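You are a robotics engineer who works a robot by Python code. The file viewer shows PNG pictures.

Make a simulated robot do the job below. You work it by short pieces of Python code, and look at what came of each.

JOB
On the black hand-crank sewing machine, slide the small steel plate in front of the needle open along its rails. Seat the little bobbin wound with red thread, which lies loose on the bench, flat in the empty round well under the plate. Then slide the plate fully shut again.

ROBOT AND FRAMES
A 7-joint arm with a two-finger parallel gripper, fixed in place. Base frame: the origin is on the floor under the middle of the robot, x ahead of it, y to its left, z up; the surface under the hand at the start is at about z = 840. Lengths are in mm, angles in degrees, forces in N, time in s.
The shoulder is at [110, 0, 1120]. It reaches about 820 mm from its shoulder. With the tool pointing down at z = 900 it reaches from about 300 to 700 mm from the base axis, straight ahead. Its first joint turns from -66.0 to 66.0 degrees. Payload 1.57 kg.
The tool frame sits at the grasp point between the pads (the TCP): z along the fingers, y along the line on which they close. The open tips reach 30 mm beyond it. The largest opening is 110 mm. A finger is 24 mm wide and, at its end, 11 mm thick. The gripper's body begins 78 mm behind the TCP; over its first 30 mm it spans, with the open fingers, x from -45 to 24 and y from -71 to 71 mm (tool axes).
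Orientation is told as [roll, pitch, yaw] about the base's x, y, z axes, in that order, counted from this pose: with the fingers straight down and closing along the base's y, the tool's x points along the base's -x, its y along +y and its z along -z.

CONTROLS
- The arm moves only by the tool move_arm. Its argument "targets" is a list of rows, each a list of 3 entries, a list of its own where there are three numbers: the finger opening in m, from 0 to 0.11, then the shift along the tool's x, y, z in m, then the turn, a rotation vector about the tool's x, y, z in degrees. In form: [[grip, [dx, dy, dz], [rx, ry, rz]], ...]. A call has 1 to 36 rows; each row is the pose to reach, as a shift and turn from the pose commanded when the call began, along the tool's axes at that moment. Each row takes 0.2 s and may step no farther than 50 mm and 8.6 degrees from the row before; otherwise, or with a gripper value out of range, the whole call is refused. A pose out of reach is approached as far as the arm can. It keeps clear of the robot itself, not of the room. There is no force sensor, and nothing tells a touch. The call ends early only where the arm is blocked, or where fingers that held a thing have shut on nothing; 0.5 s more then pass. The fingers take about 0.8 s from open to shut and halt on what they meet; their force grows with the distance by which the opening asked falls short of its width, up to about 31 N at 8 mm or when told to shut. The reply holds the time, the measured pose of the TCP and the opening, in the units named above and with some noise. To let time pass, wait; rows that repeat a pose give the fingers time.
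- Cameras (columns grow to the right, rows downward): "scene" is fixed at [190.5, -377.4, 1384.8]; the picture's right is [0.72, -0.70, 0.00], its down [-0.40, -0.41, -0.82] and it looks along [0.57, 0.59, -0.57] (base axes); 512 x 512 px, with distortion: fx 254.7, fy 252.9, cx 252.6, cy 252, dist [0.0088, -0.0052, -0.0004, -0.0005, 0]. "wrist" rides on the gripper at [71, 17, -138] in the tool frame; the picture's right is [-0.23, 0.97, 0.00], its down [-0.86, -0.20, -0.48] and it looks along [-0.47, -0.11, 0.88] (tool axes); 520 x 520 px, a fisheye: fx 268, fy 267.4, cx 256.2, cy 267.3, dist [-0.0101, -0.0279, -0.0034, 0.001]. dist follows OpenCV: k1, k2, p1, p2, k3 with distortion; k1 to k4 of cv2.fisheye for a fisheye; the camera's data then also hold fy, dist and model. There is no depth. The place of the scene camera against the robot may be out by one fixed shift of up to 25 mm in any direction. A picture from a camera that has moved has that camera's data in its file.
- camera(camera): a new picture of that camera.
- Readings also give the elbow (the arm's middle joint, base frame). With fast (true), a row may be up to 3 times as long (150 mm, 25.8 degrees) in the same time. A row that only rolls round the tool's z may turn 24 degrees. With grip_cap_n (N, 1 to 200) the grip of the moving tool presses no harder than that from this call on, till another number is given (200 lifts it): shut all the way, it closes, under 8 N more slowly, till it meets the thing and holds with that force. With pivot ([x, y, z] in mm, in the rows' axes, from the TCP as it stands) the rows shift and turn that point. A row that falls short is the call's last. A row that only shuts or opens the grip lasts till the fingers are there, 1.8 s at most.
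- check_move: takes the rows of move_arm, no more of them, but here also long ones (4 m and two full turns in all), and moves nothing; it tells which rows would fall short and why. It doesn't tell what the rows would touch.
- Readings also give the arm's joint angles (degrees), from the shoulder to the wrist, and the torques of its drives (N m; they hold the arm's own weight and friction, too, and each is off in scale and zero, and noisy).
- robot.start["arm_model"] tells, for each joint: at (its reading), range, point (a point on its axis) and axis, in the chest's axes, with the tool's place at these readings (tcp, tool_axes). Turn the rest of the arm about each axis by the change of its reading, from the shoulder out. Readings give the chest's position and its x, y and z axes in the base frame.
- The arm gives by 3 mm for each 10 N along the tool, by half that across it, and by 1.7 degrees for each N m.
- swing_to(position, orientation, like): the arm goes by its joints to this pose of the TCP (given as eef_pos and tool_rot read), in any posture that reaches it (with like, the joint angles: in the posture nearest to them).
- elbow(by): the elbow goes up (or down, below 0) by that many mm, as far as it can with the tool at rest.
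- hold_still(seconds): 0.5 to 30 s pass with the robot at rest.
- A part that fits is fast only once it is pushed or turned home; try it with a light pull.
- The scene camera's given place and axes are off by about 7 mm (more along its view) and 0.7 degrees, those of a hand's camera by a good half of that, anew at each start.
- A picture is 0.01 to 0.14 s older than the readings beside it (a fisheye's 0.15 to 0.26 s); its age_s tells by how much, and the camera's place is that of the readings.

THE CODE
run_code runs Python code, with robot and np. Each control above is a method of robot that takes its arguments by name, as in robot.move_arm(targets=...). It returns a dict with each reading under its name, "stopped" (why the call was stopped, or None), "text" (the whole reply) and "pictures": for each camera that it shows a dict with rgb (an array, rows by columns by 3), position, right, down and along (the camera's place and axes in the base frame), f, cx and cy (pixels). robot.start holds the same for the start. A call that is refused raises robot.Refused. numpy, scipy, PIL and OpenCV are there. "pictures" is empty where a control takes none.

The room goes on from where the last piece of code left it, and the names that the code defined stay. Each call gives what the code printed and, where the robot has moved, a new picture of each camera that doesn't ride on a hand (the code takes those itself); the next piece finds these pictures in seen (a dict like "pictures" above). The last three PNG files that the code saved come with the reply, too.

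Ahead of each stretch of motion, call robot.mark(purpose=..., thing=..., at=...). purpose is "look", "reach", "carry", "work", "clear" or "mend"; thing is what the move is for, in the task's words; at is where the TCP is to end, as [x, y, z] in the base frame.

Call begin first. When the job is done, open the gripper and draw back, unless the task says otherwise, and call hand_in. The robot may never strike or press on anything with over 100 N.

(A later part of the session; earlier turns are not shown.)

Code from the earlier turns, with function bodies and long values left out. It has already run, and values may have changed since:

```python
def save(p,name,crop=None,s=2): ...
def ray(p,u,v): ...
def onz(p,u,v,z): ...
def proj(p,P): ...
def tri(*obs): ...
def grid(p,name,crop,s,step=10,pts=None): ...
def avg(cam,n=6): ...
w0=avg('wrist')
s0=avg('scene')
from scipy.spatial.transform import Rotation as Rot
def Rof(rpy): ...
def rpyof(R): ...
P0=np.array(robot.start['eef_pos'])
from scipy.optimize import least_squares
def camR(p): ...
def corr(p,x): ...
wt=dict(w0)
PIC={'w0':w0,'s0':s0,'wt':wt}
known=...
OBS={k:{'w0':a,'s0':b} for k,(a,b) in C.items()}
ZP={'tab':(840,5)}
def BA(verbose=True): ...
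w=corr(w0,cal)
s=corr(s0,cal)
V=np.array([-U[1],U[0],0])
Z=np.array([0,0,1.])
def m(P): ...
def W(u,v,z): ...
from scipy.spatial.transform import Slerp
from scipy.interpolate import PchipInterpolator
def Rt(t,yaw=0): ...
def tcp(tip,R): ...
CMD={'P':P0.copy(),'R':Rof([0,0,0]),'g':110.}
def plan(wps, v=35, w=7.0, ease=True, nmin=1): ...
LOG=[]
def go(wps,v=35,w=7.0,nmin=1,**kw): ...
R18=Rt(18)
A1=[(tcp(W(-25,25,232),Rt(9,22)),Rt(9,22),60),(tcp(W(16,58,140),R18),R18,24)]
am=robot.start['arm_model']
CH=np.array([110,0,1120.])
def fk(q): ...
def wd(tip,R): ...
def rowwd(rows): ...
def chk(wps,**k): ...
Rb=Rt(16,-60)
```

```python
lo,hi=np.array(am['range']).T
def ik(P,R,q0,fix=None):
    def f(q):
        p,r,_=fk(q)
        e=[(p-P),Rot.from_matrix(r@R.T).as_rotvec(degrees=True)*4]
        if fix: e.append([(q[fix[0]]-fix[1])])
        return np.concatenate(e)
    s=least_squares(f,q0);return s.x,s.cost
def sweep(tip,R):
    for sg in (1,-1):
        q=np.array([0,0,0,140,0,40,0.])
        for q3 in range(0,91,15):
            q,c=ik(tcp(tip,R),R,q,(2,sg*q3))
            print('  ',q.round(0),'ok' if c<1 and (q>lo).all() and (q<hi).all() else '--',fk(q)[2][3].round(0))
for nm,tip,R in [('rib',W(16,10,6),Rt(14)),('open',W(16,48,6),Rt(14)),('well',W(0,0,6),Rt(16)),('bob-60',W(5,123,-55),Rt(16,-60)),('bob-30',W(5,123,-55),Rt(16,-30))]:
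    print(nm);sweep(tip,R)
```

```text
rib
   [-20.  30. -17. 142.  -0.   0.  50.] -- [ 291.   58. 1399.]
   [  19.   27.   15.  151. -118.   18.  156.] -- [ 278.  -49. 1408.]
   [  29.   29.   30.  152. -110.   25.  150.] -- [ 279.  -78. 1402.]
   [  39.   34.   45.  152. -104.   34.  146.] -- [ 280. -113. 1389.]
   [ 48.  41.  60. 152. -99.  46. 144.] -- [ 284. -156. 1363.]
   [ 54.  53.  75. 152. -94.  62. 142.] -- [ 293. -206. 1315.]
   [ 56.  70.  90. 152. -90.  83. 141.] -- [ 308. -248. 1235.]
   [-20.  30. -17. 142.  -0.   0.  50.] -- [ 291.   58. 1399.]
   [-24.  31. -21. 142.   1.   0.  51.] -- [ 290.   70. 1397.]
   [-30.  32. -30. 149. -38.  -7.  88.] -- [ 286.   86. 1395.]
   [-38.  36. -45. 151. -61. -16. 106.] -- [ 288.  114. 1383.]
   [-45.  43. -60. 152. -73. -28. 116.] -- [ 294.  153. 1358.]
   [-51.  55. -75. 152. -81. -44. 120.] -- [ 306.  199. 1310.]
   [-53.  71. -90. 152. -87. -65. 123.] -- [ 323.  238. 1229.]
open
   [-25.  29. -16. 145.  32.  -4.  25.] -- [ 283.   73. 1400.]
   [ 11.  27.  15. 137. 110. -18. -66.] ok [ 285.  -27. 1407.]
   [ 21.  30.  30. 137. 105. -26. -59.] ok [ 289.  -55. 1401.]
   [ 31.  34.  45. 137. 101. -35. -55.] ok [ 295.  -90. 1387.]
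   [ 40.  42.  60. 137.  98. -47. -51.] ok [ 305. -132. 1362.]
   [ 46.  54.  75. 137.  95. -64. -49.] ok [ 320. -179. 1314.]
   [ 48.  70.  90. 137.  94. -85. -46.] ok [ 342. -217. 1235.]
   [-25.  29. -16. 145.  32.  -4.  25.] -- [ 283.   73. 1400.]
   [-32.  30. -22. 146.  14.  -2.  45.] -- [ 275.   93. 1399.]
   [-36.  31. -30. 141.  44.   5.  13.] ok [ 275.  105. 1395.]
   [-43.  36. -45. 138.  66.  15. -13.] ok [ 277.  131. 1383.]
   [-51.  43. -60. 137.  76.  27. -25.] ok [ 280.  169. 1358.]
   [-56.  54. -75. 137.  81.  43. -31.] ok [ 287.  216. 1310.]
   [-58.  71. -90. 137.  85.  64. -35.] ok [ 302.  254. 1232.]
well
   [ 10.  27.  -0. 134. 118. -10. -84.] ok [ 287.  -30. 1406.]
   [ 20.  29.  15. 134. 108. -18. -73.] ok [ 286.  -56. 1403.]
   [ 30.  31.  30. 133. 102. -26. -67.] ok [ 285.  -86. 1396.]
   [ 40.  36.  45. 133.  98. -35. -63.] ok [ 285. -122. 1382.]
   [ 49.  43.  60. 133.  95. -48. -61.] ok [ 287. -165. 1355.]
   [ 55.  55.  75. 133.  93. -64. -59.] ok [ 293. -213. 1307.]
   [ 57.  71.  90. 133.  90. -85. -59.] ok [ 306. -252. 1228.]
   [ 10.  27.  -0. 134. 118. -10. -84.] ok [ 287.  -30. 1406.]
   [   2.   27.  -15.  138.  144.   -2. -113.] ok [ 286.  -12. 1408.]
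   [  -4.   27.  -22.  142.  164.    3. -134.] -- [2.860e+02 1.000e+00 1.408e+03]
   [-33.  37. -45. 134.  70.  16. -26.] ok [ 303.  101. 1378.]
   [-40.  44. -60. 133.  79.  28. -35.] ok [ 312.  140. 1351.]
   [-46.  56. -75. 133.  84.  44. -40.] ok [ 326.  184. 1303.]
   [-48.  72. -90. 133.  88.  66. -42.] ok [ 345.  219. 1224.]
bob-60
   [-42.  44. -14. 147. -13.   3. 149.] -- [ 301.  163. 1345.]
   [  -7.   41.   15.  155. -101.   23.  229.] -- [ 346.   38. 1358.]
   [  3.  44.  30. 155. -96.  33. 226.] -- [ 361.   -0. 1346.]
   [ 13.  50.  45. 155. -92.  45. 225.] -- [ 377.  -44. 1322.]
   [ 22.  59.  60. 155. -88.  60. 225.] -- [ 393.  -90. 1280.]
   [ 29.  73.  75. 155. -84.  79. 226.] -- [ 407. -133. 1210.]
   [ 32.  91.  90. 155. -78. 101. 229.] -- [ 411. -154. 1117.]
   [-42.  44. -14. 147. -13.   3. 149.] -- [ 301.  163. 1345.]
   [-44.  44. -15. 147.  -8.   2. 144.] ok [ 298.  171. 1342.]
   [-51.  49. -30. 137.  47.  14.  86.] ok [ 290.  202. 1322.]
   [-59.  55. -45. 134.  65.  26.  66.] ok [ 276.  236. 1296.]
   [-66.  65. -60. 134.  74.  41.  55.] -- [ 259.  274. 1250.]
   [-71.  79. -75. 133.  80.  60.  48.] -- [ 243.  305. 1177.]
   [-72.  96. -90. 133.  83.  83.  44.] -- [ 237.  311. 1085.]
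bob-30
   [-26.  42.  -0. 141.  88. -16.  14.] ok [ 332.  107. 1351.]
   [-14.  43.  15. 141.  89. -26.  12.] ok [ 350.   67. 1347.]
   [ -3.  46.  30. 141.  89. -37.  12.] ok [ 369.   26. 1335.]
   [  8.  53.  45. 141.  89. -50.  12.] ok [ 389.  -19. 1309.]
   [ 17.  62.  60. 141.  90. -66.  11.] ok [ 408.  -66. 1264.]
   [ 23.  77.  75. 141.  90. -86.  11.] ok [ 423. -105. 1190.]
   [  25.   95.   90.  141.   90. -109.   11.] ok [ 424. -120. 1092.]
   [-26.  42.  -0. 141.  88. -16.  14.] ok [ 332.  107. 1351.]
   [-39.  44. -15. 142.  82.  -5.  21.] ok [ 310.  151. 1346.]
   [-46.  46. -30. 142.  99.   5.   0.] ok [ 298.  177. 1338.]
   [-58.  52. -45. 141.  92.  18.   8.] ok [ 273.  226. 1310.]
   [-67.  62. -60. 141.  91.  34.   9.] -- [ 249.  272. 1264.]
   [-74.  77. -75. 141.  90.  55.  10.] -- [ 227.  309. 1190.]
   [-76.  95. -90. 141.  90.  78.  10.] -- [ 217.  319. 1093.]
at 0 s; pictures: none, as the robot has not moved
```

```python
print('lampbase',onz(s,371,297,840))
print('shade',tri((w,385,505),(s,320,130)),tri((w,405,488),(s,295,150)))
qs=np.array(am['at'])
R13=Rt(13)
for tipm in [(16,50,150),(14,55,200)]:
    qA,c=ik(tcp(W(*tipm),R13),R13,[-30,20,-40,130,30,40,0],(2,-40));print(qA.round(1),c)
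    for a in np.linspace(0,1,11):
        p,r,J=fk(qs+(qA-qs)*a)
        print(round(a,1),m(p+r@[0,-60,30]),m(p+r@[0,60,30]),m(p+r@[-45,0,-78]),rpyof(r).round(0))
```

```text
lampbase [ 792.91640062 -216.71538947  840.        ]
shade (array([ 592.5, -101.2, 1298. ]), [4.0, 4.0]) (array([ 522.3, -102.5, 1286. ]), [11.8, 11.8])
[-56.8  -2.1 -40.  135.5 -19.5  41.5  75.7] 1.4770138170322134e-22
0.0 [-122.1 -111.6  244.5] [-37.1 -27.  244.5] [ -47.9 -101.2  352.5] [0. 0. 0.]
0.1 [-113.   -99.   238.5] [-20.6 -22.7 233.1] [-34.3 -92.6 343.7] [-3.  0. -5.]
0.2 [-104.3  -85.5  232.6] [ -5.6 -18.  222.4] [-22.7 -82.6 335.7] [ -5.  -1. -10.]
0.3 [-95.9 -71.3 226.2] [  8.  -12.9 212.3] [-12.9 -71.4 328.2] [ -7.  -2. -15.]
0.4 [-87.7 -56.5 218.9] [ 20.6  -7.2 202.9] [ -4.8 -59.2 321. ] [ -8.  -4. -20.]
0.5 [-79.6 -40.9 210.6] [ 32.2  -0.8 193.9] [  1.9 -46.1 313.6] [ -8.  -6. -24.]
0.6 [-71.8 -24.7 201. ] [ 43.    6.5 185.3] [  7.3 -32.2 305.8] [ -8.  -9. -28.]
0.7 [-64.2  -7.7 190. ] [ 52.9  15.1 176.9] [ 11.3 -17.6 297.2] [ -6. -11. -33.]
0.8 [-56.8  10.3 177.8] [ 61.9  25.1 168.3] [ 14.2  -2.3 287.7] [ -5. -12. -37.]
0.9 [-50.   29.5 164.4] [ 69.6  36.7 159.4] [ 15.7  13.7 277.1] [ -2. -13. -41.]
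1.0 [-44.  50. 150.] [ 76.  50. 150.] [ 16.   30.4 265.4] [  0. -13. -45.]
[-64.  -11.2 -40.  128.4 -23.   57.6  81.1] 5.484392709496581e-26
0.0 [-122.1 -111.6  244.5] [-37.1 -27.  244.5] [ -47.9 -101.2  352.5] [0. 0. 0.]
0.1 [-112.1  -95.   247.2] [-20.  -18.3 241.3] [-33. -88. 352.] [-3.  0. -5.]
0.2 [-103.2  -78.1  249.3] [ -4.9 -10.  238.2] [-21.  -74.1 351.9] [ -5.  -1. -10.]
0.3 [-95.1 -61.1 250.2] [  8.3  -2.1 235.4] [-11.6 -59.8 351.8] [ -7.  -2. -15.]
0.4 [-87.7 -44.2 249.5] [ 20.2   5.5 232.5] [ -4.4 -45.5 351.2] [ -8.  -5. -19.]
0.5 [-80.8 -27.6 246.7] [ 30.8  12.9 229.4] [  1.  -31.3 349.6] [ -8.  -7. -24.]
0.6 [-74.  -11.2 241.6] [ 40.7  20.3 225.8] [  4.9 -17.5 346.6] [ -8.  -9. -28.]
0.7 [-67.3   5.  234.3] [ 49.8  27.9 221.3] [  7.9  -4.  341.8] [ -6. -11. -33.]
0.8 [-60.3  21.2 224.8] [ 58.4  36.  215.7] [ 10.2   9.2 335.1] [ -4. -12. -37.]
0.9 [-53.2  37.8 213.3] [ 66.5  44.9 208.7] [ 12.2  22.3 326.3] [ -2. -13. -41.]
1.0 [-46.  55. 200.] [ 74.  55. 200.] [ 14.   35.4 315.4] [  0. -13. -45.]
at 0 s; pictures: none, as the robot has not moved
```

```python
for tipm in [(16,45,150),(16,35,110),(16,28,80),(16,20,50),(16,10,6),(16,30,6),(16,48,6)]:
    print(tipm)
    q=np.array([-20,15,-10,135,0,30,50.])
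    for q5 in (0,20,40,60,75,90,110):
        q,c=ik(tcp(W(*tipm),R13),R13,q,(4,q5))
        print('  ',q.round(0),'ok' if c<1 and (q>lo).all() and (q<hi).all() else '--',fk(q)[2][3].round(0))
```

```text
(16, 45, 150)
   [-92.  10. -85. 131.   0.  40.  52.] -- [ 135.   63. 1451.]
   [-84.  22. -89. 127.  20.  44.  28.] -- [ 150.  125. 1431.]
   [-76.  38. -98. 124.  40.  55.   4.] -- [ 185.  191. 1388.]
   [ -60.   65. -117.  121.   60.   86.  -25.] ok [ 281.  248. 1272.]
   [ -33.   91. -146.  120.   68.  128.  -48.] -- [ 401.  170. 1138.]
   [ -32.   92. -147.  120.   69.  130.  -48.] -- [ 404.  165. 1133.]
   [ -30.   93. -149.  119.   71.  133.  -48.] -- [ 410.  155. 1124.]
(16, 35, 110)
   [-61.  12. -55. 136.  -0.  29.  52.] ok [ 172.   66. 1445.]
   [-68.  21. -70. 132.  20.  33.  29.] -- [ 183.  111. 1430.]
   [-69.  33. -83. 128.  40.  42.   6.] -- [ 203.  165. 1399.]
   [ -63.   56. -101.  126.   60.   66.  -19.] ok [ 259.  233. 1314.]
   [ -31.   98. -144.  125.   74.  130.  -48.] -- [ 407.  159. 1095.]
   [ -29.   99. -146.  124.   75.  133.  -48.] -- [ 411.  150. 1087.]
   [ -25.  102. -150.  123.   77.  138.  -48.] -- [ 418.  131. 1072.]
(16, 28, 80)
   [-44.  16. -39. 139.   0.  21.  52.] ok [ 204.   68. 1437.]
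   [-54.  22. -54. 135.  20.  24.  30.] ok [ 211.  101. 1426.]
   [-59.  31. -69. 131.  40.  32.   8.] ok [ 224.  143. 1404.]
   [-61.  48. -88. 128.  60.  52. -16.] ok [ 257.  207. 1343.]
   [ -49.   82. -117.  127.   75.   95.  -36.] ok [ 344.  236. 1178.]
   [ -23.  108. -151.  126.   80.  141.  -48.] -- [ 416.  117. 1039.]
   [  16.  110. -204.  127.  110.  195.  -29.] -- [ 425.  -81. 1029.]
(16, 20, 50)
   [-33.  21. -29. 140.  -0.  13.  52.] ok [ 239.   69. 1424.]
   [-40.  25. -39. 136.  20.  16.  31.] ok [ 244.   89. 1417.]
   [-47.  30. -53. 133.  40.  23.   9.] ok [ 251.  119. 1402.]
   [-54.  42. -72. 130.  60.  38. -14.] ok [ 268.  172. 1363.]
   [-54.  67. -96. 129.  75.  69. -31.] ok [ 313.  234. 1254.]
   [   1.  119. -181.  128.   90.  172.  -47.] -- [417.  -7. 981.]
   [   7.  119. -192.  129.  110.  182.  -25.] -- [416. -33. 982.]
(16, 10, 6)
   [-24.  30. -20. 142.   0.   1.  52.] ok [ 289.   69. 1397.]
   [-25.  31. -23. 138.  20.   5.  31.] ok [ 292.   74. 1395.]
   [-29.  33. -30. 134.  40.  10.  10.] ok [ 295.   86. 1389.]
   [-36.  38. -45. 131.  60.  19. -12.] ok [ 300.  114. 1374.]
   [-45.  50. -66. 130.  75.  37. -28.] ok [ 312.  170. 1330.]
   [ -45.   97. -112.  130.   90.  102.  -38.] ok [ 366.  218. 1086.]
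   [  -9.  128. -170.  131.  110.  161.  -23.] -- [390.  41. 936.]
(16, 30, 6)
   [-29.  30. -22. 145.  -0.  -0.  55.] ok [ 280.   83. 1399.]
   [-29.  30. -23. 141.  20.   3.  35.] ok [ 283.   84. 1398.]
   [-32.  32. -30. 138.  40.   8.  13.] ok [ 285.   93. 1393.]
   [-38.  36. -43. 135.  60.  16. -10.] ok [ 288.  117. 1381.]
   [-48.  46. -64. 134.  75.  33. -27.] ok [ 297.  171. 1343.]
   [ -43.  107. -123.  133.   90.  115.  -39.] -- [ 365.  205. 1036.]
   [  -3.  128. -182.  134.  110.  171.  -21.] -- [390.  16. 932.]
(16, 48, 6)
   [-34.  29. -23. 148.  -0.  -2.  59.] -- [ 272.   95. 1401.]
   [-33.  30. -24. 144.  20.   1.  38.] ok [ 274.   95. 1400.]
   [-35.  31. -29. 140.  40.   6.  16.] ok [ 276.  101. 1396.]
   [-41.  34. -41. 138.  60.  13.  -7.] ok [ 278.  121. 1387.]
   [-50.  44. -61. 136.  75.  29. -25.] ok [ 282.  171. 1354.]
   [ -21.  125. -158.  136.   90.  152.  -40.] -- [383.  97. 947.]
   [   3.  127. -193.  137.  110.  181.  -19.] -- [393.  -7. 936.]
at 0 s; pictures: none, as the robot has not moved
```

```python
robot.mark(purpose='reach',thing='small steel plate',at=tcp(W(16,10,6),R13).round(0).tolist())
r=go([(tcp(W(-25,22,232),Rt(6,22)),Rt(6,22),60),(tcp(W(16,42,120),R13),R13,24)])
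w1=avg('wrist');s1=avg('scene');r1=r
print({k:v for k,v in w1.items() if k!='rgb'})
print(Rof(r['tool_rot']).T@(w1['position']-r['eef_pos']))
save(w1,'a.png');save(s1,'b.png')
```

```text
time_s: 2.1
eef_pos: [379.5, -26.2, 1056.8]
tool_rot: [0.0, -12.8, -44.7]
finger_gap: 24.0
joint angles: [4.9, 3.0, 19.0, 139.5, -22.4, 32.9, 77.1]
joint torques: [0.67, -4.24, -0.06, -2.72, -0.52, -0.04, 0.07]
elbow: [155.8, 4.2, 1455.9]
joints allow a turn about the tool's z of: [90.0, -250.0]
chest position: [110.9, 0.5, 1120.3]
chest axes: [[1.0, 0.0, 0.0], [0.0, 1.0, 0.0], [0.0, 0.0, 1.0]]
stopped None | err [-0.8 -0.7  0.1] [0.14 0.14 0.15] | tip [ 14.9  42.2 120. ]
{'position': array([ 319.6,   56. , 1177.5]), 'right': array([0.8418, 0.5374, 0.0512]), 'down': array([ 0.3771, -0.6534,  0.6563]), 'along': array([ 0.3862, -0.5332, -0.7527]), 'f': 268.0, 'cx': 256.2, 'cy': 267.3, 'fy': 267.4, 'dist': array([-0.0101, -0.0279, -0.0034,  0.001 ]), 'model': 'fisheye', 'age_s': 0.191}
[  71.16012563   16.29437405 -139.9430952 ]
at 2 s; pictures: scene, a.png, b.png
```

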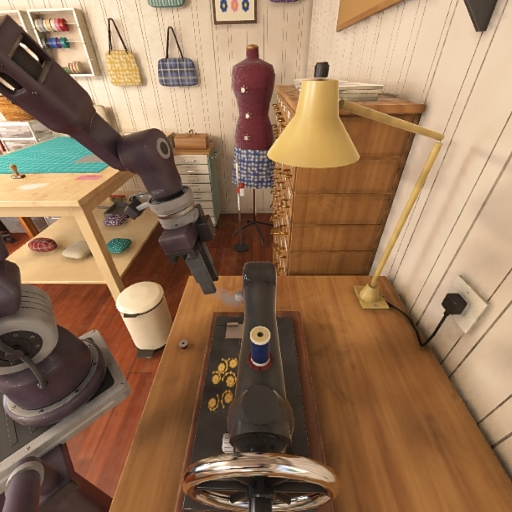

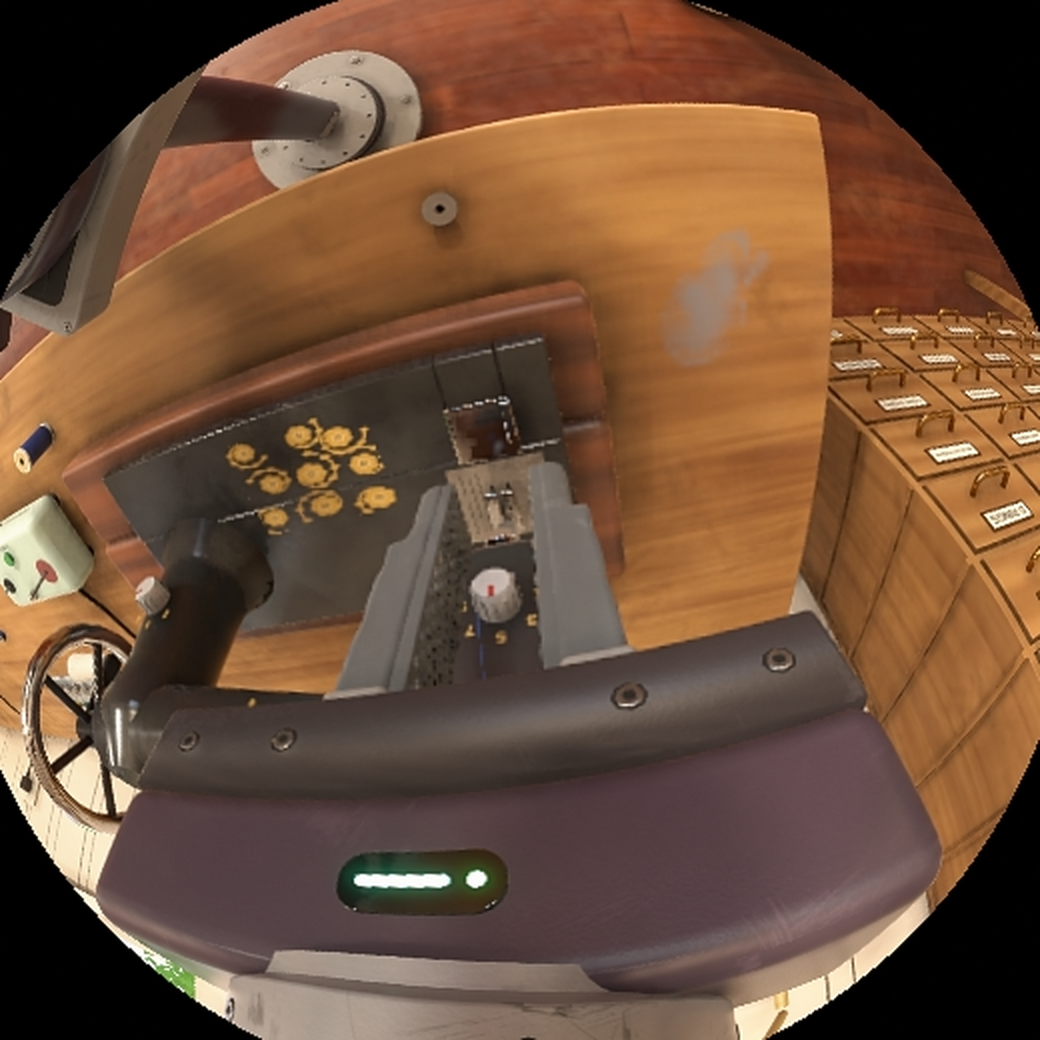

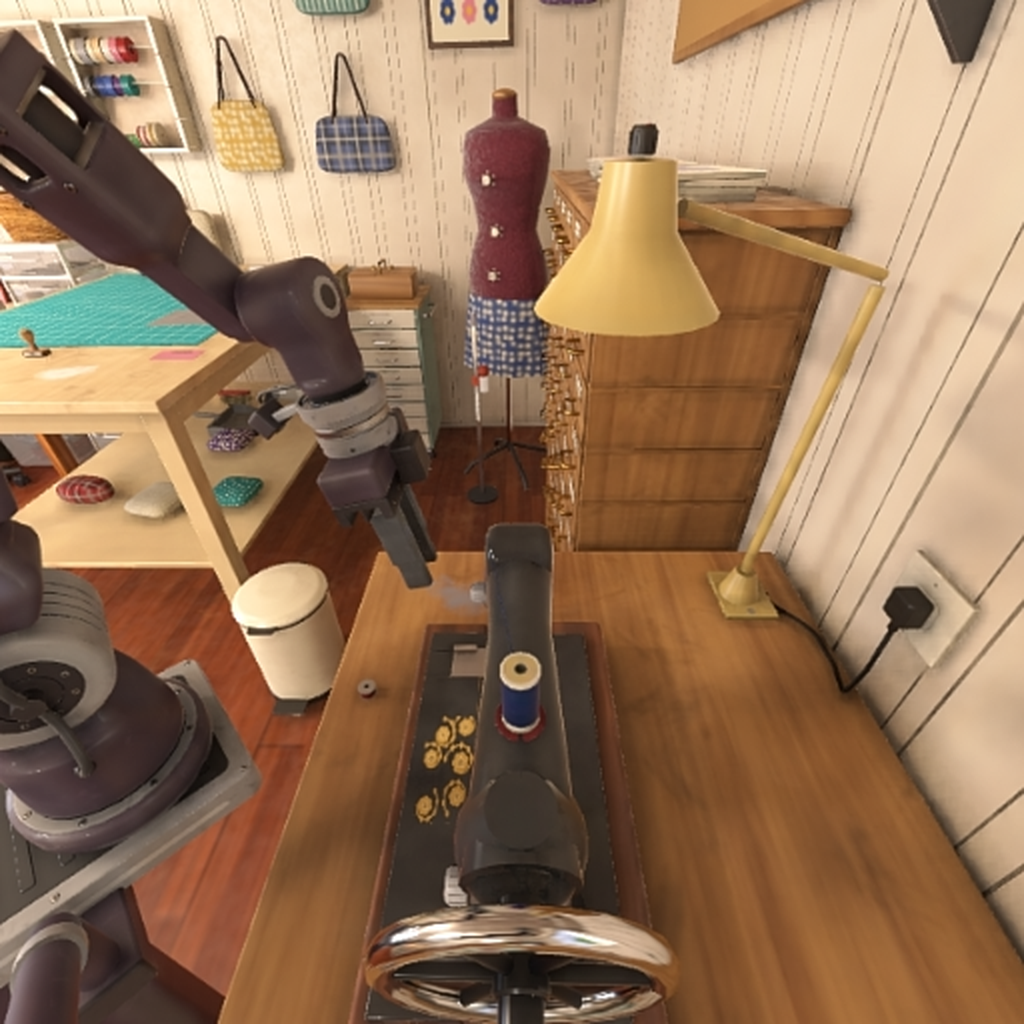

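```python
grid(w1,'a.png',(205,160,295,260),10)
grid(w1,'b.png',(195,80,315,340),4)
grid(s1,'c.png',(150,190,280,350),6)
```

```text
at 2 s; pictures: a.png, b.png, c.png
```

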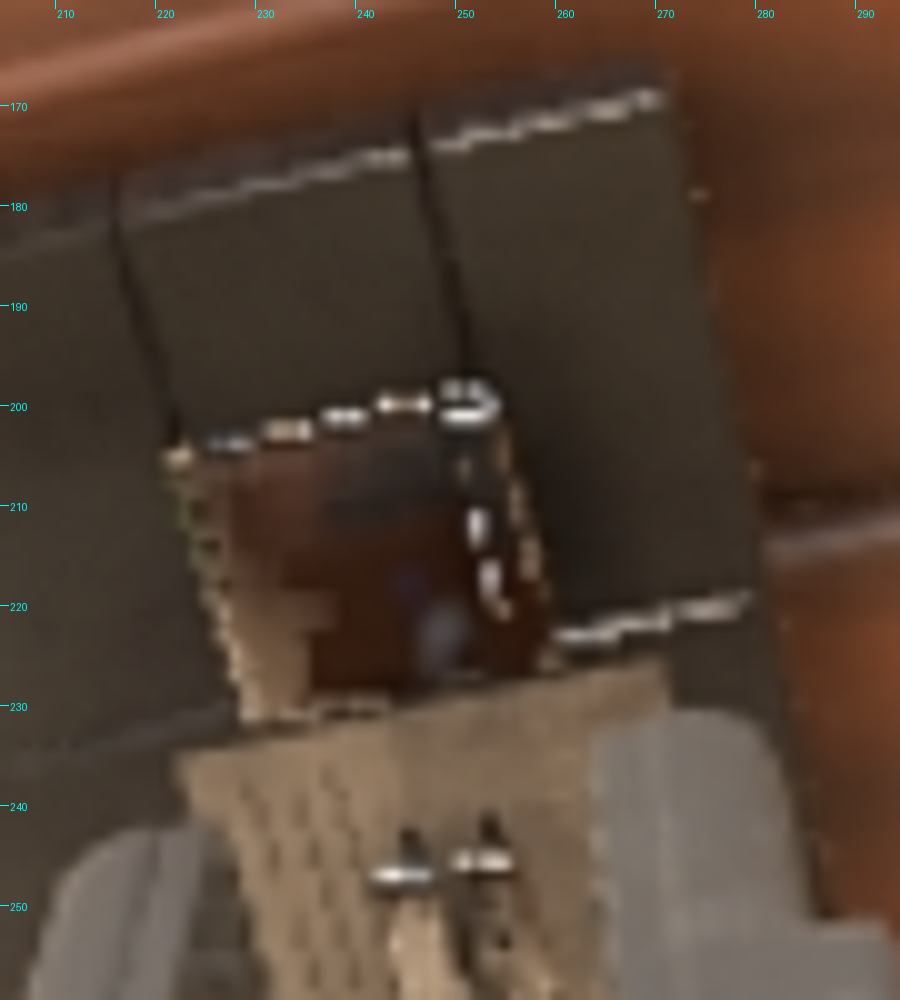

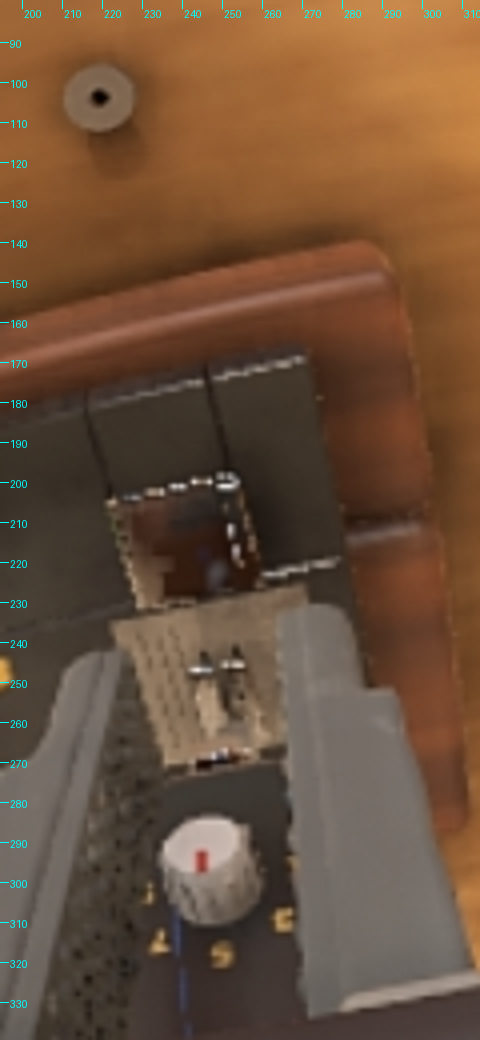

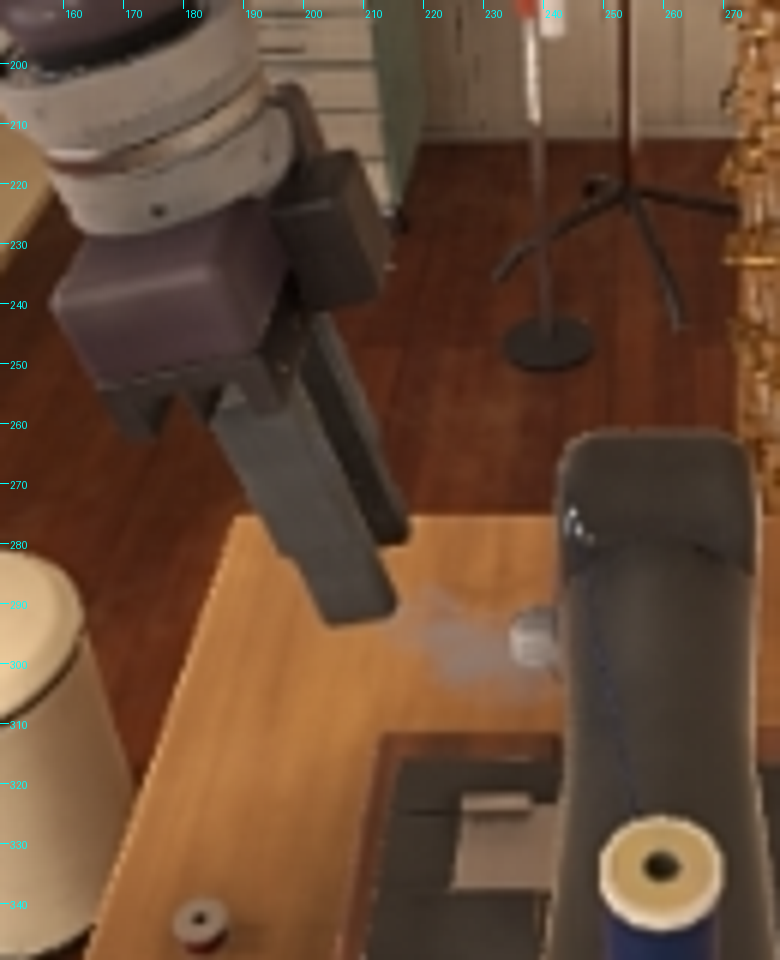

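```python
PIC['w1']=w1
wt['position']=np.array([71.3,16.4,-140.0])
OBS['bob']['w1']=(219.3,103.8);OBS['pl1']['w1']=(221,204.6);OBS['bed']['w1']=(271.5,169);OBS['tab']['w1']=(408.5,57)
OBS['rib']['w1']=(251.7,200.8)
OBS['pl2']={'w0':(304.5,177),'w1':(229,231.8)}
OBS['np1']={'w0':(296.6,175.2),'w1':(222,235.3)}
OBS['rail1']={'w0':(328,145.5),'w1':(216.2,181)}
OBS['rail2']={'w0':(345,158),'w1':(246.5,174.5)}
OBS['knob']={'w0':(337.3,195.2),'s0':(234.7,295.6),'w1':(245.6,291.3)}
del OBS['wood']
def gold(p,uv,rad):
    im=p['rgb'].astype(float);g=np.clip((im[...,0]-im[...,2]-40)/50,0,1)
    yy,xx=np.mgrid[:g.shape[0],:g.shape[1]];c=np.array(uv,float)
    for i in range(20):
        k=g*np.clip(rad+.5-np.hypot(xx-c[0],yy-c[1]),0,1);c=np.array([(k*xx).sum(),(k*yy).sum()])/k.sum()
    return tuple(c)
for nm,a,b,c in [('f1',(246,108),(120,228),(213,405)),('f2',(268,163),(188.5,248.5),None),('f3',(280,149),(182.5,231),(233,362.5)),('f4',(227,135),(137,259),None)]:
    OBS[nm]={'w0':gold(w0,a,6),'w1':gold(w1,b,6)}
    if c: OBS[nm]['s0']=gold(s0,c,4.5)
cal,pts=BA()
for k in pts: print(k,m(pts[k]))
s=corr(s1,cal);P1=np.array(r1['eef_pos']);R1=Rof(r1['tool_rot'])
T=[(x,y,30) for x in(-12,12) for y in(-23,12)]+[(-45,y,z) for y in(-20,20) for z in (-78,-100,-108,-140)]+[(x,-55,-78) for x in (-24,24)]
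grid(s1,'c.png',(150,190,280,350),6,10,proj(s,[P1+R1@np.array(t) for t in T]))
grid(w1,'a.png',(195,190,295,280),10,10,proj(corr(wt,cal),[(x,y,30) for x in(-12,12) for y in(-23,-12,12,23)]))
```

```text
cal [  3.66  -6.88   3.81   0.06   0.42   0.15 -12.92   1.61  13.12  -0.42
  -0.69   0.42] cost 12.383652883959813
wt [-0.2 -1.1] wt [0.4 0.4] wt [-1.1 -0.4] wt [0.2 1.9] s0 [0.4 0.3] s0 [ 0.5 -0.3] s0 [-0.9 -0.2] s0 [-0.4  0.3] s0 [ 0.1 -0.2] 
bob [318.5  22.5 852.1] {'w0': [-0.0, 0.2], 's0': [-0.1, -0.0], 'w1': [-0.1, -0.1]}
pl1 [376.5 -68.6 903.3] {'w0': [0.1, 0.0], 's0': [-0.2, 0.2], 'w1': [0.1, 0.1]}
bed [401.4  -5.  900.6] {'w0': [0.0, 0.8], 's0': [-0.5, 0.1], 'w1': [-0.2, -0.0]}
tab [469.9 238.1 838.4] {'w0': [0.0, -0.1], 's0': [0.2, -0.2], 'w1': [-0.1, 0.0]}
spool [ 319.4 -232.  1128.3] {'w0': [0.0, -0.1], 's0': [0.1, -0.0]}
knob [ 409.1  -75.5 1014.9] {'w0': [0.1, -0.2], 's0': [0.6, -0.1], 'w1': [-0.1, -0.0]}
rib [401.2 -44.  911.4] {'w0': [-0.0, 0.0], 's0': [-0.6, 0.3], 'w1': [0.2, 0.2]}
pl2 [401.8 -94.7 905.3] {'w0': [-0.1, -0.4], 'w1': [0.2, 0.1]}
np1 [ 397.9 -105.8  901.2] {'w0': [-0.0, -0.1], 'w1': [0.0, 0.0]}
rail1 [358.8 -47.4 899.3] {'w0': [-0.1, -0.5], 'w1': [0.3, 0.1]}
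rail2 [382.4 -23.8 901.8] {'w0': [-0.1, -0.4], 'w1': [0.2, 0.1]}
f1 [ 277.4 -156.9  901.1] {'w0': [0.1, 0.0], 'w1': [-0.1, -0.0], 's0': [0.2, 0.0]}
f2 [ 369.9 -144.   901.3] {'w0': [0.0, 0.1], 'w1': [-0.1, -0.0]}
f3 [ 352.7 -124.4  901.1] {'w0': [-0.0, 0.1], 'w1': [-0.1, -0.1], 's0': [0.2, -0.1]}
f4 [ 313.4 -195.   900.7] {'w0': [0.0, 0.2], 'w1': [-0.1, -0.1]}
bob [  6.3 126.4 -55.4]
pl1 [-17.3  21.1  -4.2]
bed [45.3 48.3 -6.9]
tab [266.  171.1 -69.1]
spool [-173.4  -53.8  220.8]
knob [  0.8  -6.9 107.4]
rib [17.5 20.9  3.9]
pl2 [-18.  -15.3  -2.2]
np1 [-28.6 -20.4  -6.3]
rail1 [-14.8  48.5  -8.2]
rail2 [18.7 48.4 -5.7]
f1 [-149.8   29.1   -6.4]
f2 [-75.4 -27.5  -6.2]
f3 [-73.6  -1.4  -6.4]
f4 [-151.4  -23.4   -6.8]
at 2 s; pictures: c.png, a.png
```

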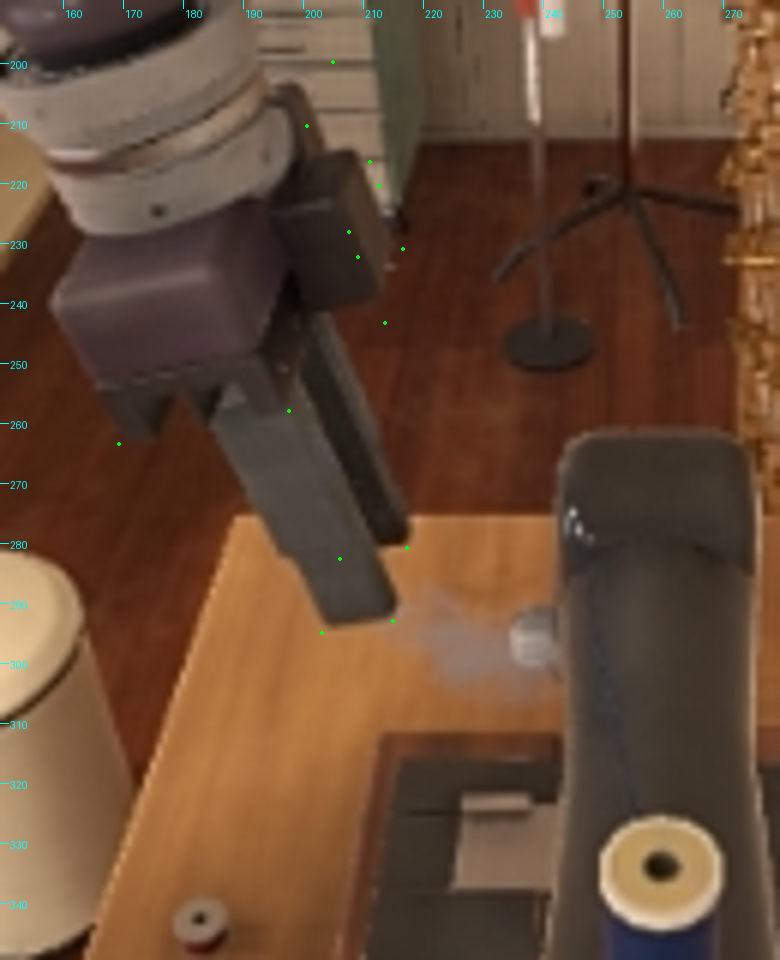

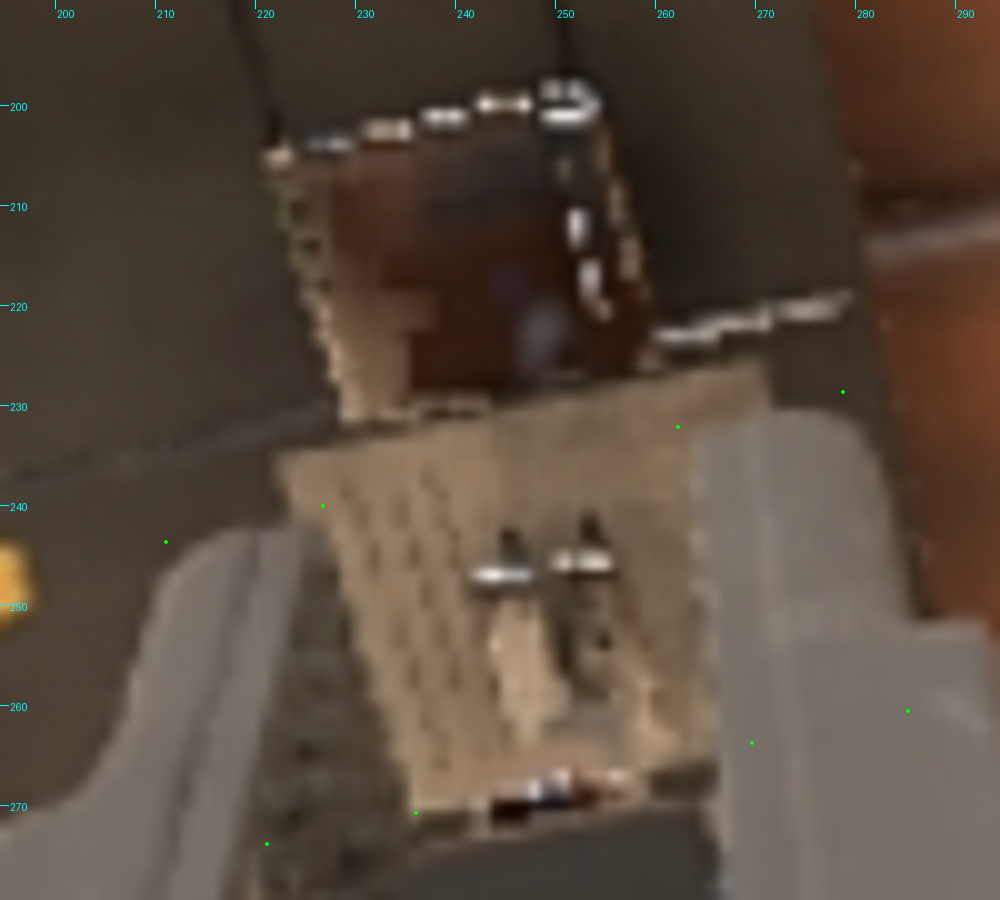

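```python
FT=[(110,1,-1,(168.7,255)),(110,-1,-1,(179.8,282)),(110,1,1,(327.3,219.6)),(110,-1,1,(330,249.5)),(24,1,-1,(225.2,241.7)),(24,1,1,(263.6,232.8))]
known=[k for k in known if k[0]!='wt']
PIC['s1']=s1
known+= [('s1',P1+R1@np.array([11,-21,30]),(204,294.2)),('s1',P1+R1@np.array([-11,-21,30]),(216,292.3)),('s1',P1+R1@np.array([-11,13,30]),(218,280.2))]
def BA(verbose=True):
    names=list(OBS)
    x0=np.concatenate([np.zeros(14)]+[tri(*[(PIC[c],*uv) for c,uv in OBS[k].items()])[0] for k in names])
    def ft(x,cs): return [proj(cs['wt'],(sx*(12+x[12]),sy*(g/2+x[13]),30))[0]-uv for g,sx,sy,uv in FT]
    def f(x):
        cs={k:corr(p,x) for k,p in PIC.items()}
        r=[x[0:3]/4,x[3:6]/.4,x[6:9]/15,x[9:12]/.6,x[12:14]/1.5]
        r+=[e/.5 for e in ft(x,cs)]
        for c,P,uv in known: r.append((proj(cs[c],P)[0]-uv)/1.)
        for i,k in enumerate(names):
            X=x[14+3*i:17+3*i]
            for c,uv in OBS[k].items(): r.append((proj(cs[c],X)[0]-uv)/(.3 if k[0]=='f' or k=='bob' else .6))
            if k in ZP: r.append([(X[2]-ZP[k][0])/ZP[k][1]])
        return np.concatenate(r)
    s=least_squares(f,x0,loss='soft_l1')
    x=s.x; pts={k:x[14+3*i:17+3*i] for i,k in enumerate(names)}
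    if verbose:
        print('cal',x[:14].round(2),'cost',s.cost)
        cs={k:corr(p,x) for k,p in PIC.items()}
        print(np.round(ft(x,cs),1).tolist())
        for c,P,uv in known: print(c,(proj(cs[c],P)[0]-uv).round(1),end=' ')
        print()
        for k in names: print(k,pts[k].round(1),m(pts[k]),{c:(proj(cs[c],pts[k])[0]-uv).round(1).tolist() for c,uv in OBS[k].items()})
    return x[:14],pts
O=np.array([402.7,-68.5,901.])
cal,pts=BA()
w=corr(w1,cal);s=corr(s1,cal)
a=onz(w,271.5,169,901);b=onz(w,52,239,901);print(np.degrees(np.arctan2(*(a-b)[[1,0]])))
for uv in [(248.7,201.3),(254.3,200.3),(253,221.5),(258.6,220)]: print(m(onz(w,*uv,pts['rib'][2])))
print('head',m(onz(s,242.5,275,1085)))
q1=np.array(r1['joint angles'])
for tipm in [(16,21,50),(16,17,32)]:
  qA,c=ik(tcp(W(*tipm),R13),R13,[-30,20,-40,130,30,40,0],(4,35));print(qA.round(1),c)
  for a in np.linspace(0,1,6):
    p,r,J=fk(q1+(qA-q1)*a)
    print(round(a,1),m(p+r@[0,0,30]),m(p+r@[-45,0,-85]),rpyof(r).round(0))
chk([(tcp(W(16,10,8),R13),R13,24),(tcp(W(16,48,8),R13),R13,24)],v=20)
```

```text
cal [  4.45  -6.39   0.89   0.13   0.21   0.35 -13.8    1.7   10.05  -0.33
  -0.64   0.55  -0.59   1.21] cost 12.56405022138373
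[[-0.2, 0.1], [-0.2, -0.3], [-0.7, 0.1], [0.4, 0.4], [0.3, -0.3], [0.2, 0.0]]
s0 [0.9 0.6] s0 [0.8 0.1] s0 [-0.7 -0.4] s0 [-0.3  0.1] s0 [ 0.1 -0.3] s1 [0.5 0.2] s1 [-0.7  0.2] s1 [-0.5  0.6] 
bob [317.6  24.1 851.7] [  5.6 125.6 -49.3] {'w0': [-0.0, 0.1], 's0': [-0.1, 0.0], 'w1': [-0.0, -0.0]}
pl1 [375.7 -67.9 903.6] [-18.6  19.6   2.6] {'w0': [0.0, -0.0], 's0': [-0.2, 0.2], 'w1': [0.1, 0.1]}
bed [401.1  -4.  900.7] [44.6 46.7 -0.3] {'w0': [0.0, 0.8], 's0': [-0.4, 0.1], 'w1': [-0.2, -0.1]}
tab [471.2 240.6 838. ] [267.5 169.5 -63. ] {'w0': [0.3, -0.1], 's0': [0.4, -0.3], 'w1': [-0.2, 0.0]}
spool [ 318.  -232.3 1128.9] [-175.8  -55.4  227.9] {'w0': [0.0, -0.0], 's0': [0.0, -0.0]}
knob [ 408.5  -75.  1016.1] [ -0.5  -8.7 115.1] {'w0': [0.0, -0.2], 's0': [0.7, -0.4], 'w1': [-0.1, -0.1]}
rib [400.7 -43.4 911.7] [16.4 19.2 10.7] {'w0': [-0.0, 0.0], 's0': [-0.5, 0.3], 'w1': [0.2, 0.2]}
pl2 [401.  -94.3 905.7] [-19.5 -17.    4.7] {'w0': [-0.1, -0.4], 'w1': [0.3, 0.1]}
np1 [ 397.1 -105.5  901.6] [-30.2 -22.1   0.6] {'w0': [-0.0, -0.1], 'w1': [0.1, 0.0]}
rail1 [358.  -46.5 899.5] [-16.   47.2  -1.5] {'w0': [-0.1, -0.6], 'w1': [0.3, 0.1]}
rail2 [381.9 -22.8 901.9] [17.7 46.9  0.9] {'w0': [-0.1, -0.5], 'w1': [0.3, 0.1]}
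f1 [ 275.6 -156.3  901.5] [-151.9   28.2    0.5] {'w0': [0.0, -0.0], 'w1': [0.0, 0.0], 's0': [-0.0, 0.0]}
f2 [ 368.7 -143.7  901.8] [-77.3 -28.9   0.8] {'w0': [0.0, 0.0], 'w1': [-0.0, -0.0]}
f3 [ 351.5 -123.9  901.5] [-75.4  -2.8   0.5] {'w0': [-0.1, 0.0], 'w1': [-0.1, -0.1], 's0': [0.1, -0.1]}
f4 [ 311.6 -194.8  901.2] [-153.8  -24.4    0.2] {'w0': [0.0, 0.1], 'w1': [-0.1, -0.0]}
44.659570129630055
[13.  19.6 10.7]
[19.1 19.3 10.7]
[11.6 -6.7 10.7]
[18.2 -6.4 10.7]
head [-19.5 -26.4 184. ]
[-43.7  28.7 -45.8 134.6  35.   18.6  15.3] 4.765091924412265e-26
0.0 [ 13.7  39.6 127.1] [ 13.7  21.4 249.2] [  0. -13. -45.]
0.2 [14.  54.6 98.3] [ 13.1  21.7 217.3] [  1.  -6. -45.]
0.4 [14.8 62.1 75.3] [ 13.   21.7 192. ] [  1.  -2. -45.]
0.6 [15.2 59.3 58.2] [ 13.   19.  174.9] [  1.  -2. -46.]
0.8 [15.2 45.3 48.6] [ 13.6  12.6 167.7] [  1.  -6. -46.]
1.0 [16. 21. 50.] [ 16.    3.  172.2] [  0. -13. -45.]
[-36.1  30.1 -36.8 135.3  35.   13.4  15.7] 1.7252680288758306e-26
0.0 [ 13.7  39.6 127.1] [ 13.7  21.4 249.2] [  0. -13. -45.]
0.2 [18.4 54.8 96.7] [ 16.   21.9 215.7] [  1.  -6. -45.]
0.4 [22.3 61.6 71.6] [ 17.8  21.4 188.3] [  2.  -2. -45.]
0.6 [23.5 57.7 51.1] [ 18.2  17.8 167.9] [  3.  -3. -45.]
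0.8 [21.3 42.5 36.8] [ 17.3  10.1 155.9] [  2.  -6. -45.]
1.0 [16. 17. 32.] [ 16.   -1.  154.2] [  0. -13. -45.]
[282, 274, 269, 265, 262, 260, 259, 256, 241, 233]
every row is in reach
at 2 s; pictures: scene
```

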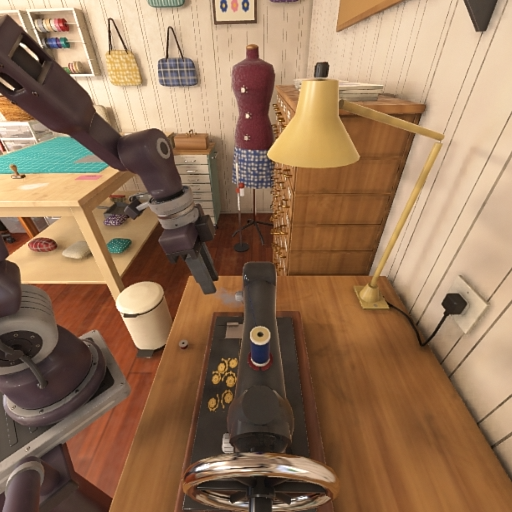

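```python
ang=np.radians(44.9);U=np.array([np.cos(ang),np.sin(ang),0]);V=np.array([-U[1],U[0],0]);M=np.stack([U,V,Z],1)
R13=Rt(13)
def swing(tip,R,q5,q0=[-30,20,-40,130,30,40,0]):
    qA,c=ik(tcp(tip,R),R,q0,(4,q5));print(qA.round(1),c)
    r=robot.swing_to(position=tcp(tip,R).tolist(),orientation=rpyof(R).tolist(),like=qA.tolist())
    CMD.update(P=tcp(tip,R),R=R);LOG.append((dict(CMD),r))
    P=np.array(r['eef_pos']);Rr=Rof(r['tool_rot'])
    print(r['text']);print('stopped',r['stopped'],'| err',(P-CMD['P']).round(1),Rot.from_matrix(Rr@CMD['R'].T).as_rotvec(degrees=True).round(2),'| tip',m(P+30*Rr[:,2]))
    return r
robot.mark(purpose='reach',thing='small steel plate',at=tcp(W(16,13,6.5),R13).round(0).tolist())
r2=swing(W(16,20,36),R13,40)
w2=avg('wrist');s2=avg('scene')
save(w2,'a.png');grid(w2,'b.png',(170,170,300,300),8);grid(s2,'c.png',(170,220,280,350),8)
```

```text
[-40.   30.8 -42.1 134.6  40.   16.2  10.7] 7.203266788027633e-26
time_s: 4.1
eef_pos: [396.0, -39.3, 965.7]
tool_rot: [-0.2, -13.1, -44.9]
finger_gap: 24.0
joint angles: [-39.4, 30.5, -41.2, 134.9, 38.7, 15.6, 12.0]
joint torques: [-0.15, -5.53, -1.46, -1.37, -0.26, -0.25, 0.0]
elbow: [267.2, 103.3, 1399.5]
chest position: [110.9, 0.5, 1120.3]
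chest axes: [[1.0, 0.0, 0.0], [0.0, 1.0, 0.0], [0.0, 0.0, 1.0]]
stopped None | err [ 0.8 -1.  -0.5] [-0.21  0.07  0.15] | tip [15.8 18.6 35.5]
at 4 s; pictures: scene, a.png, b.png, c.png
```

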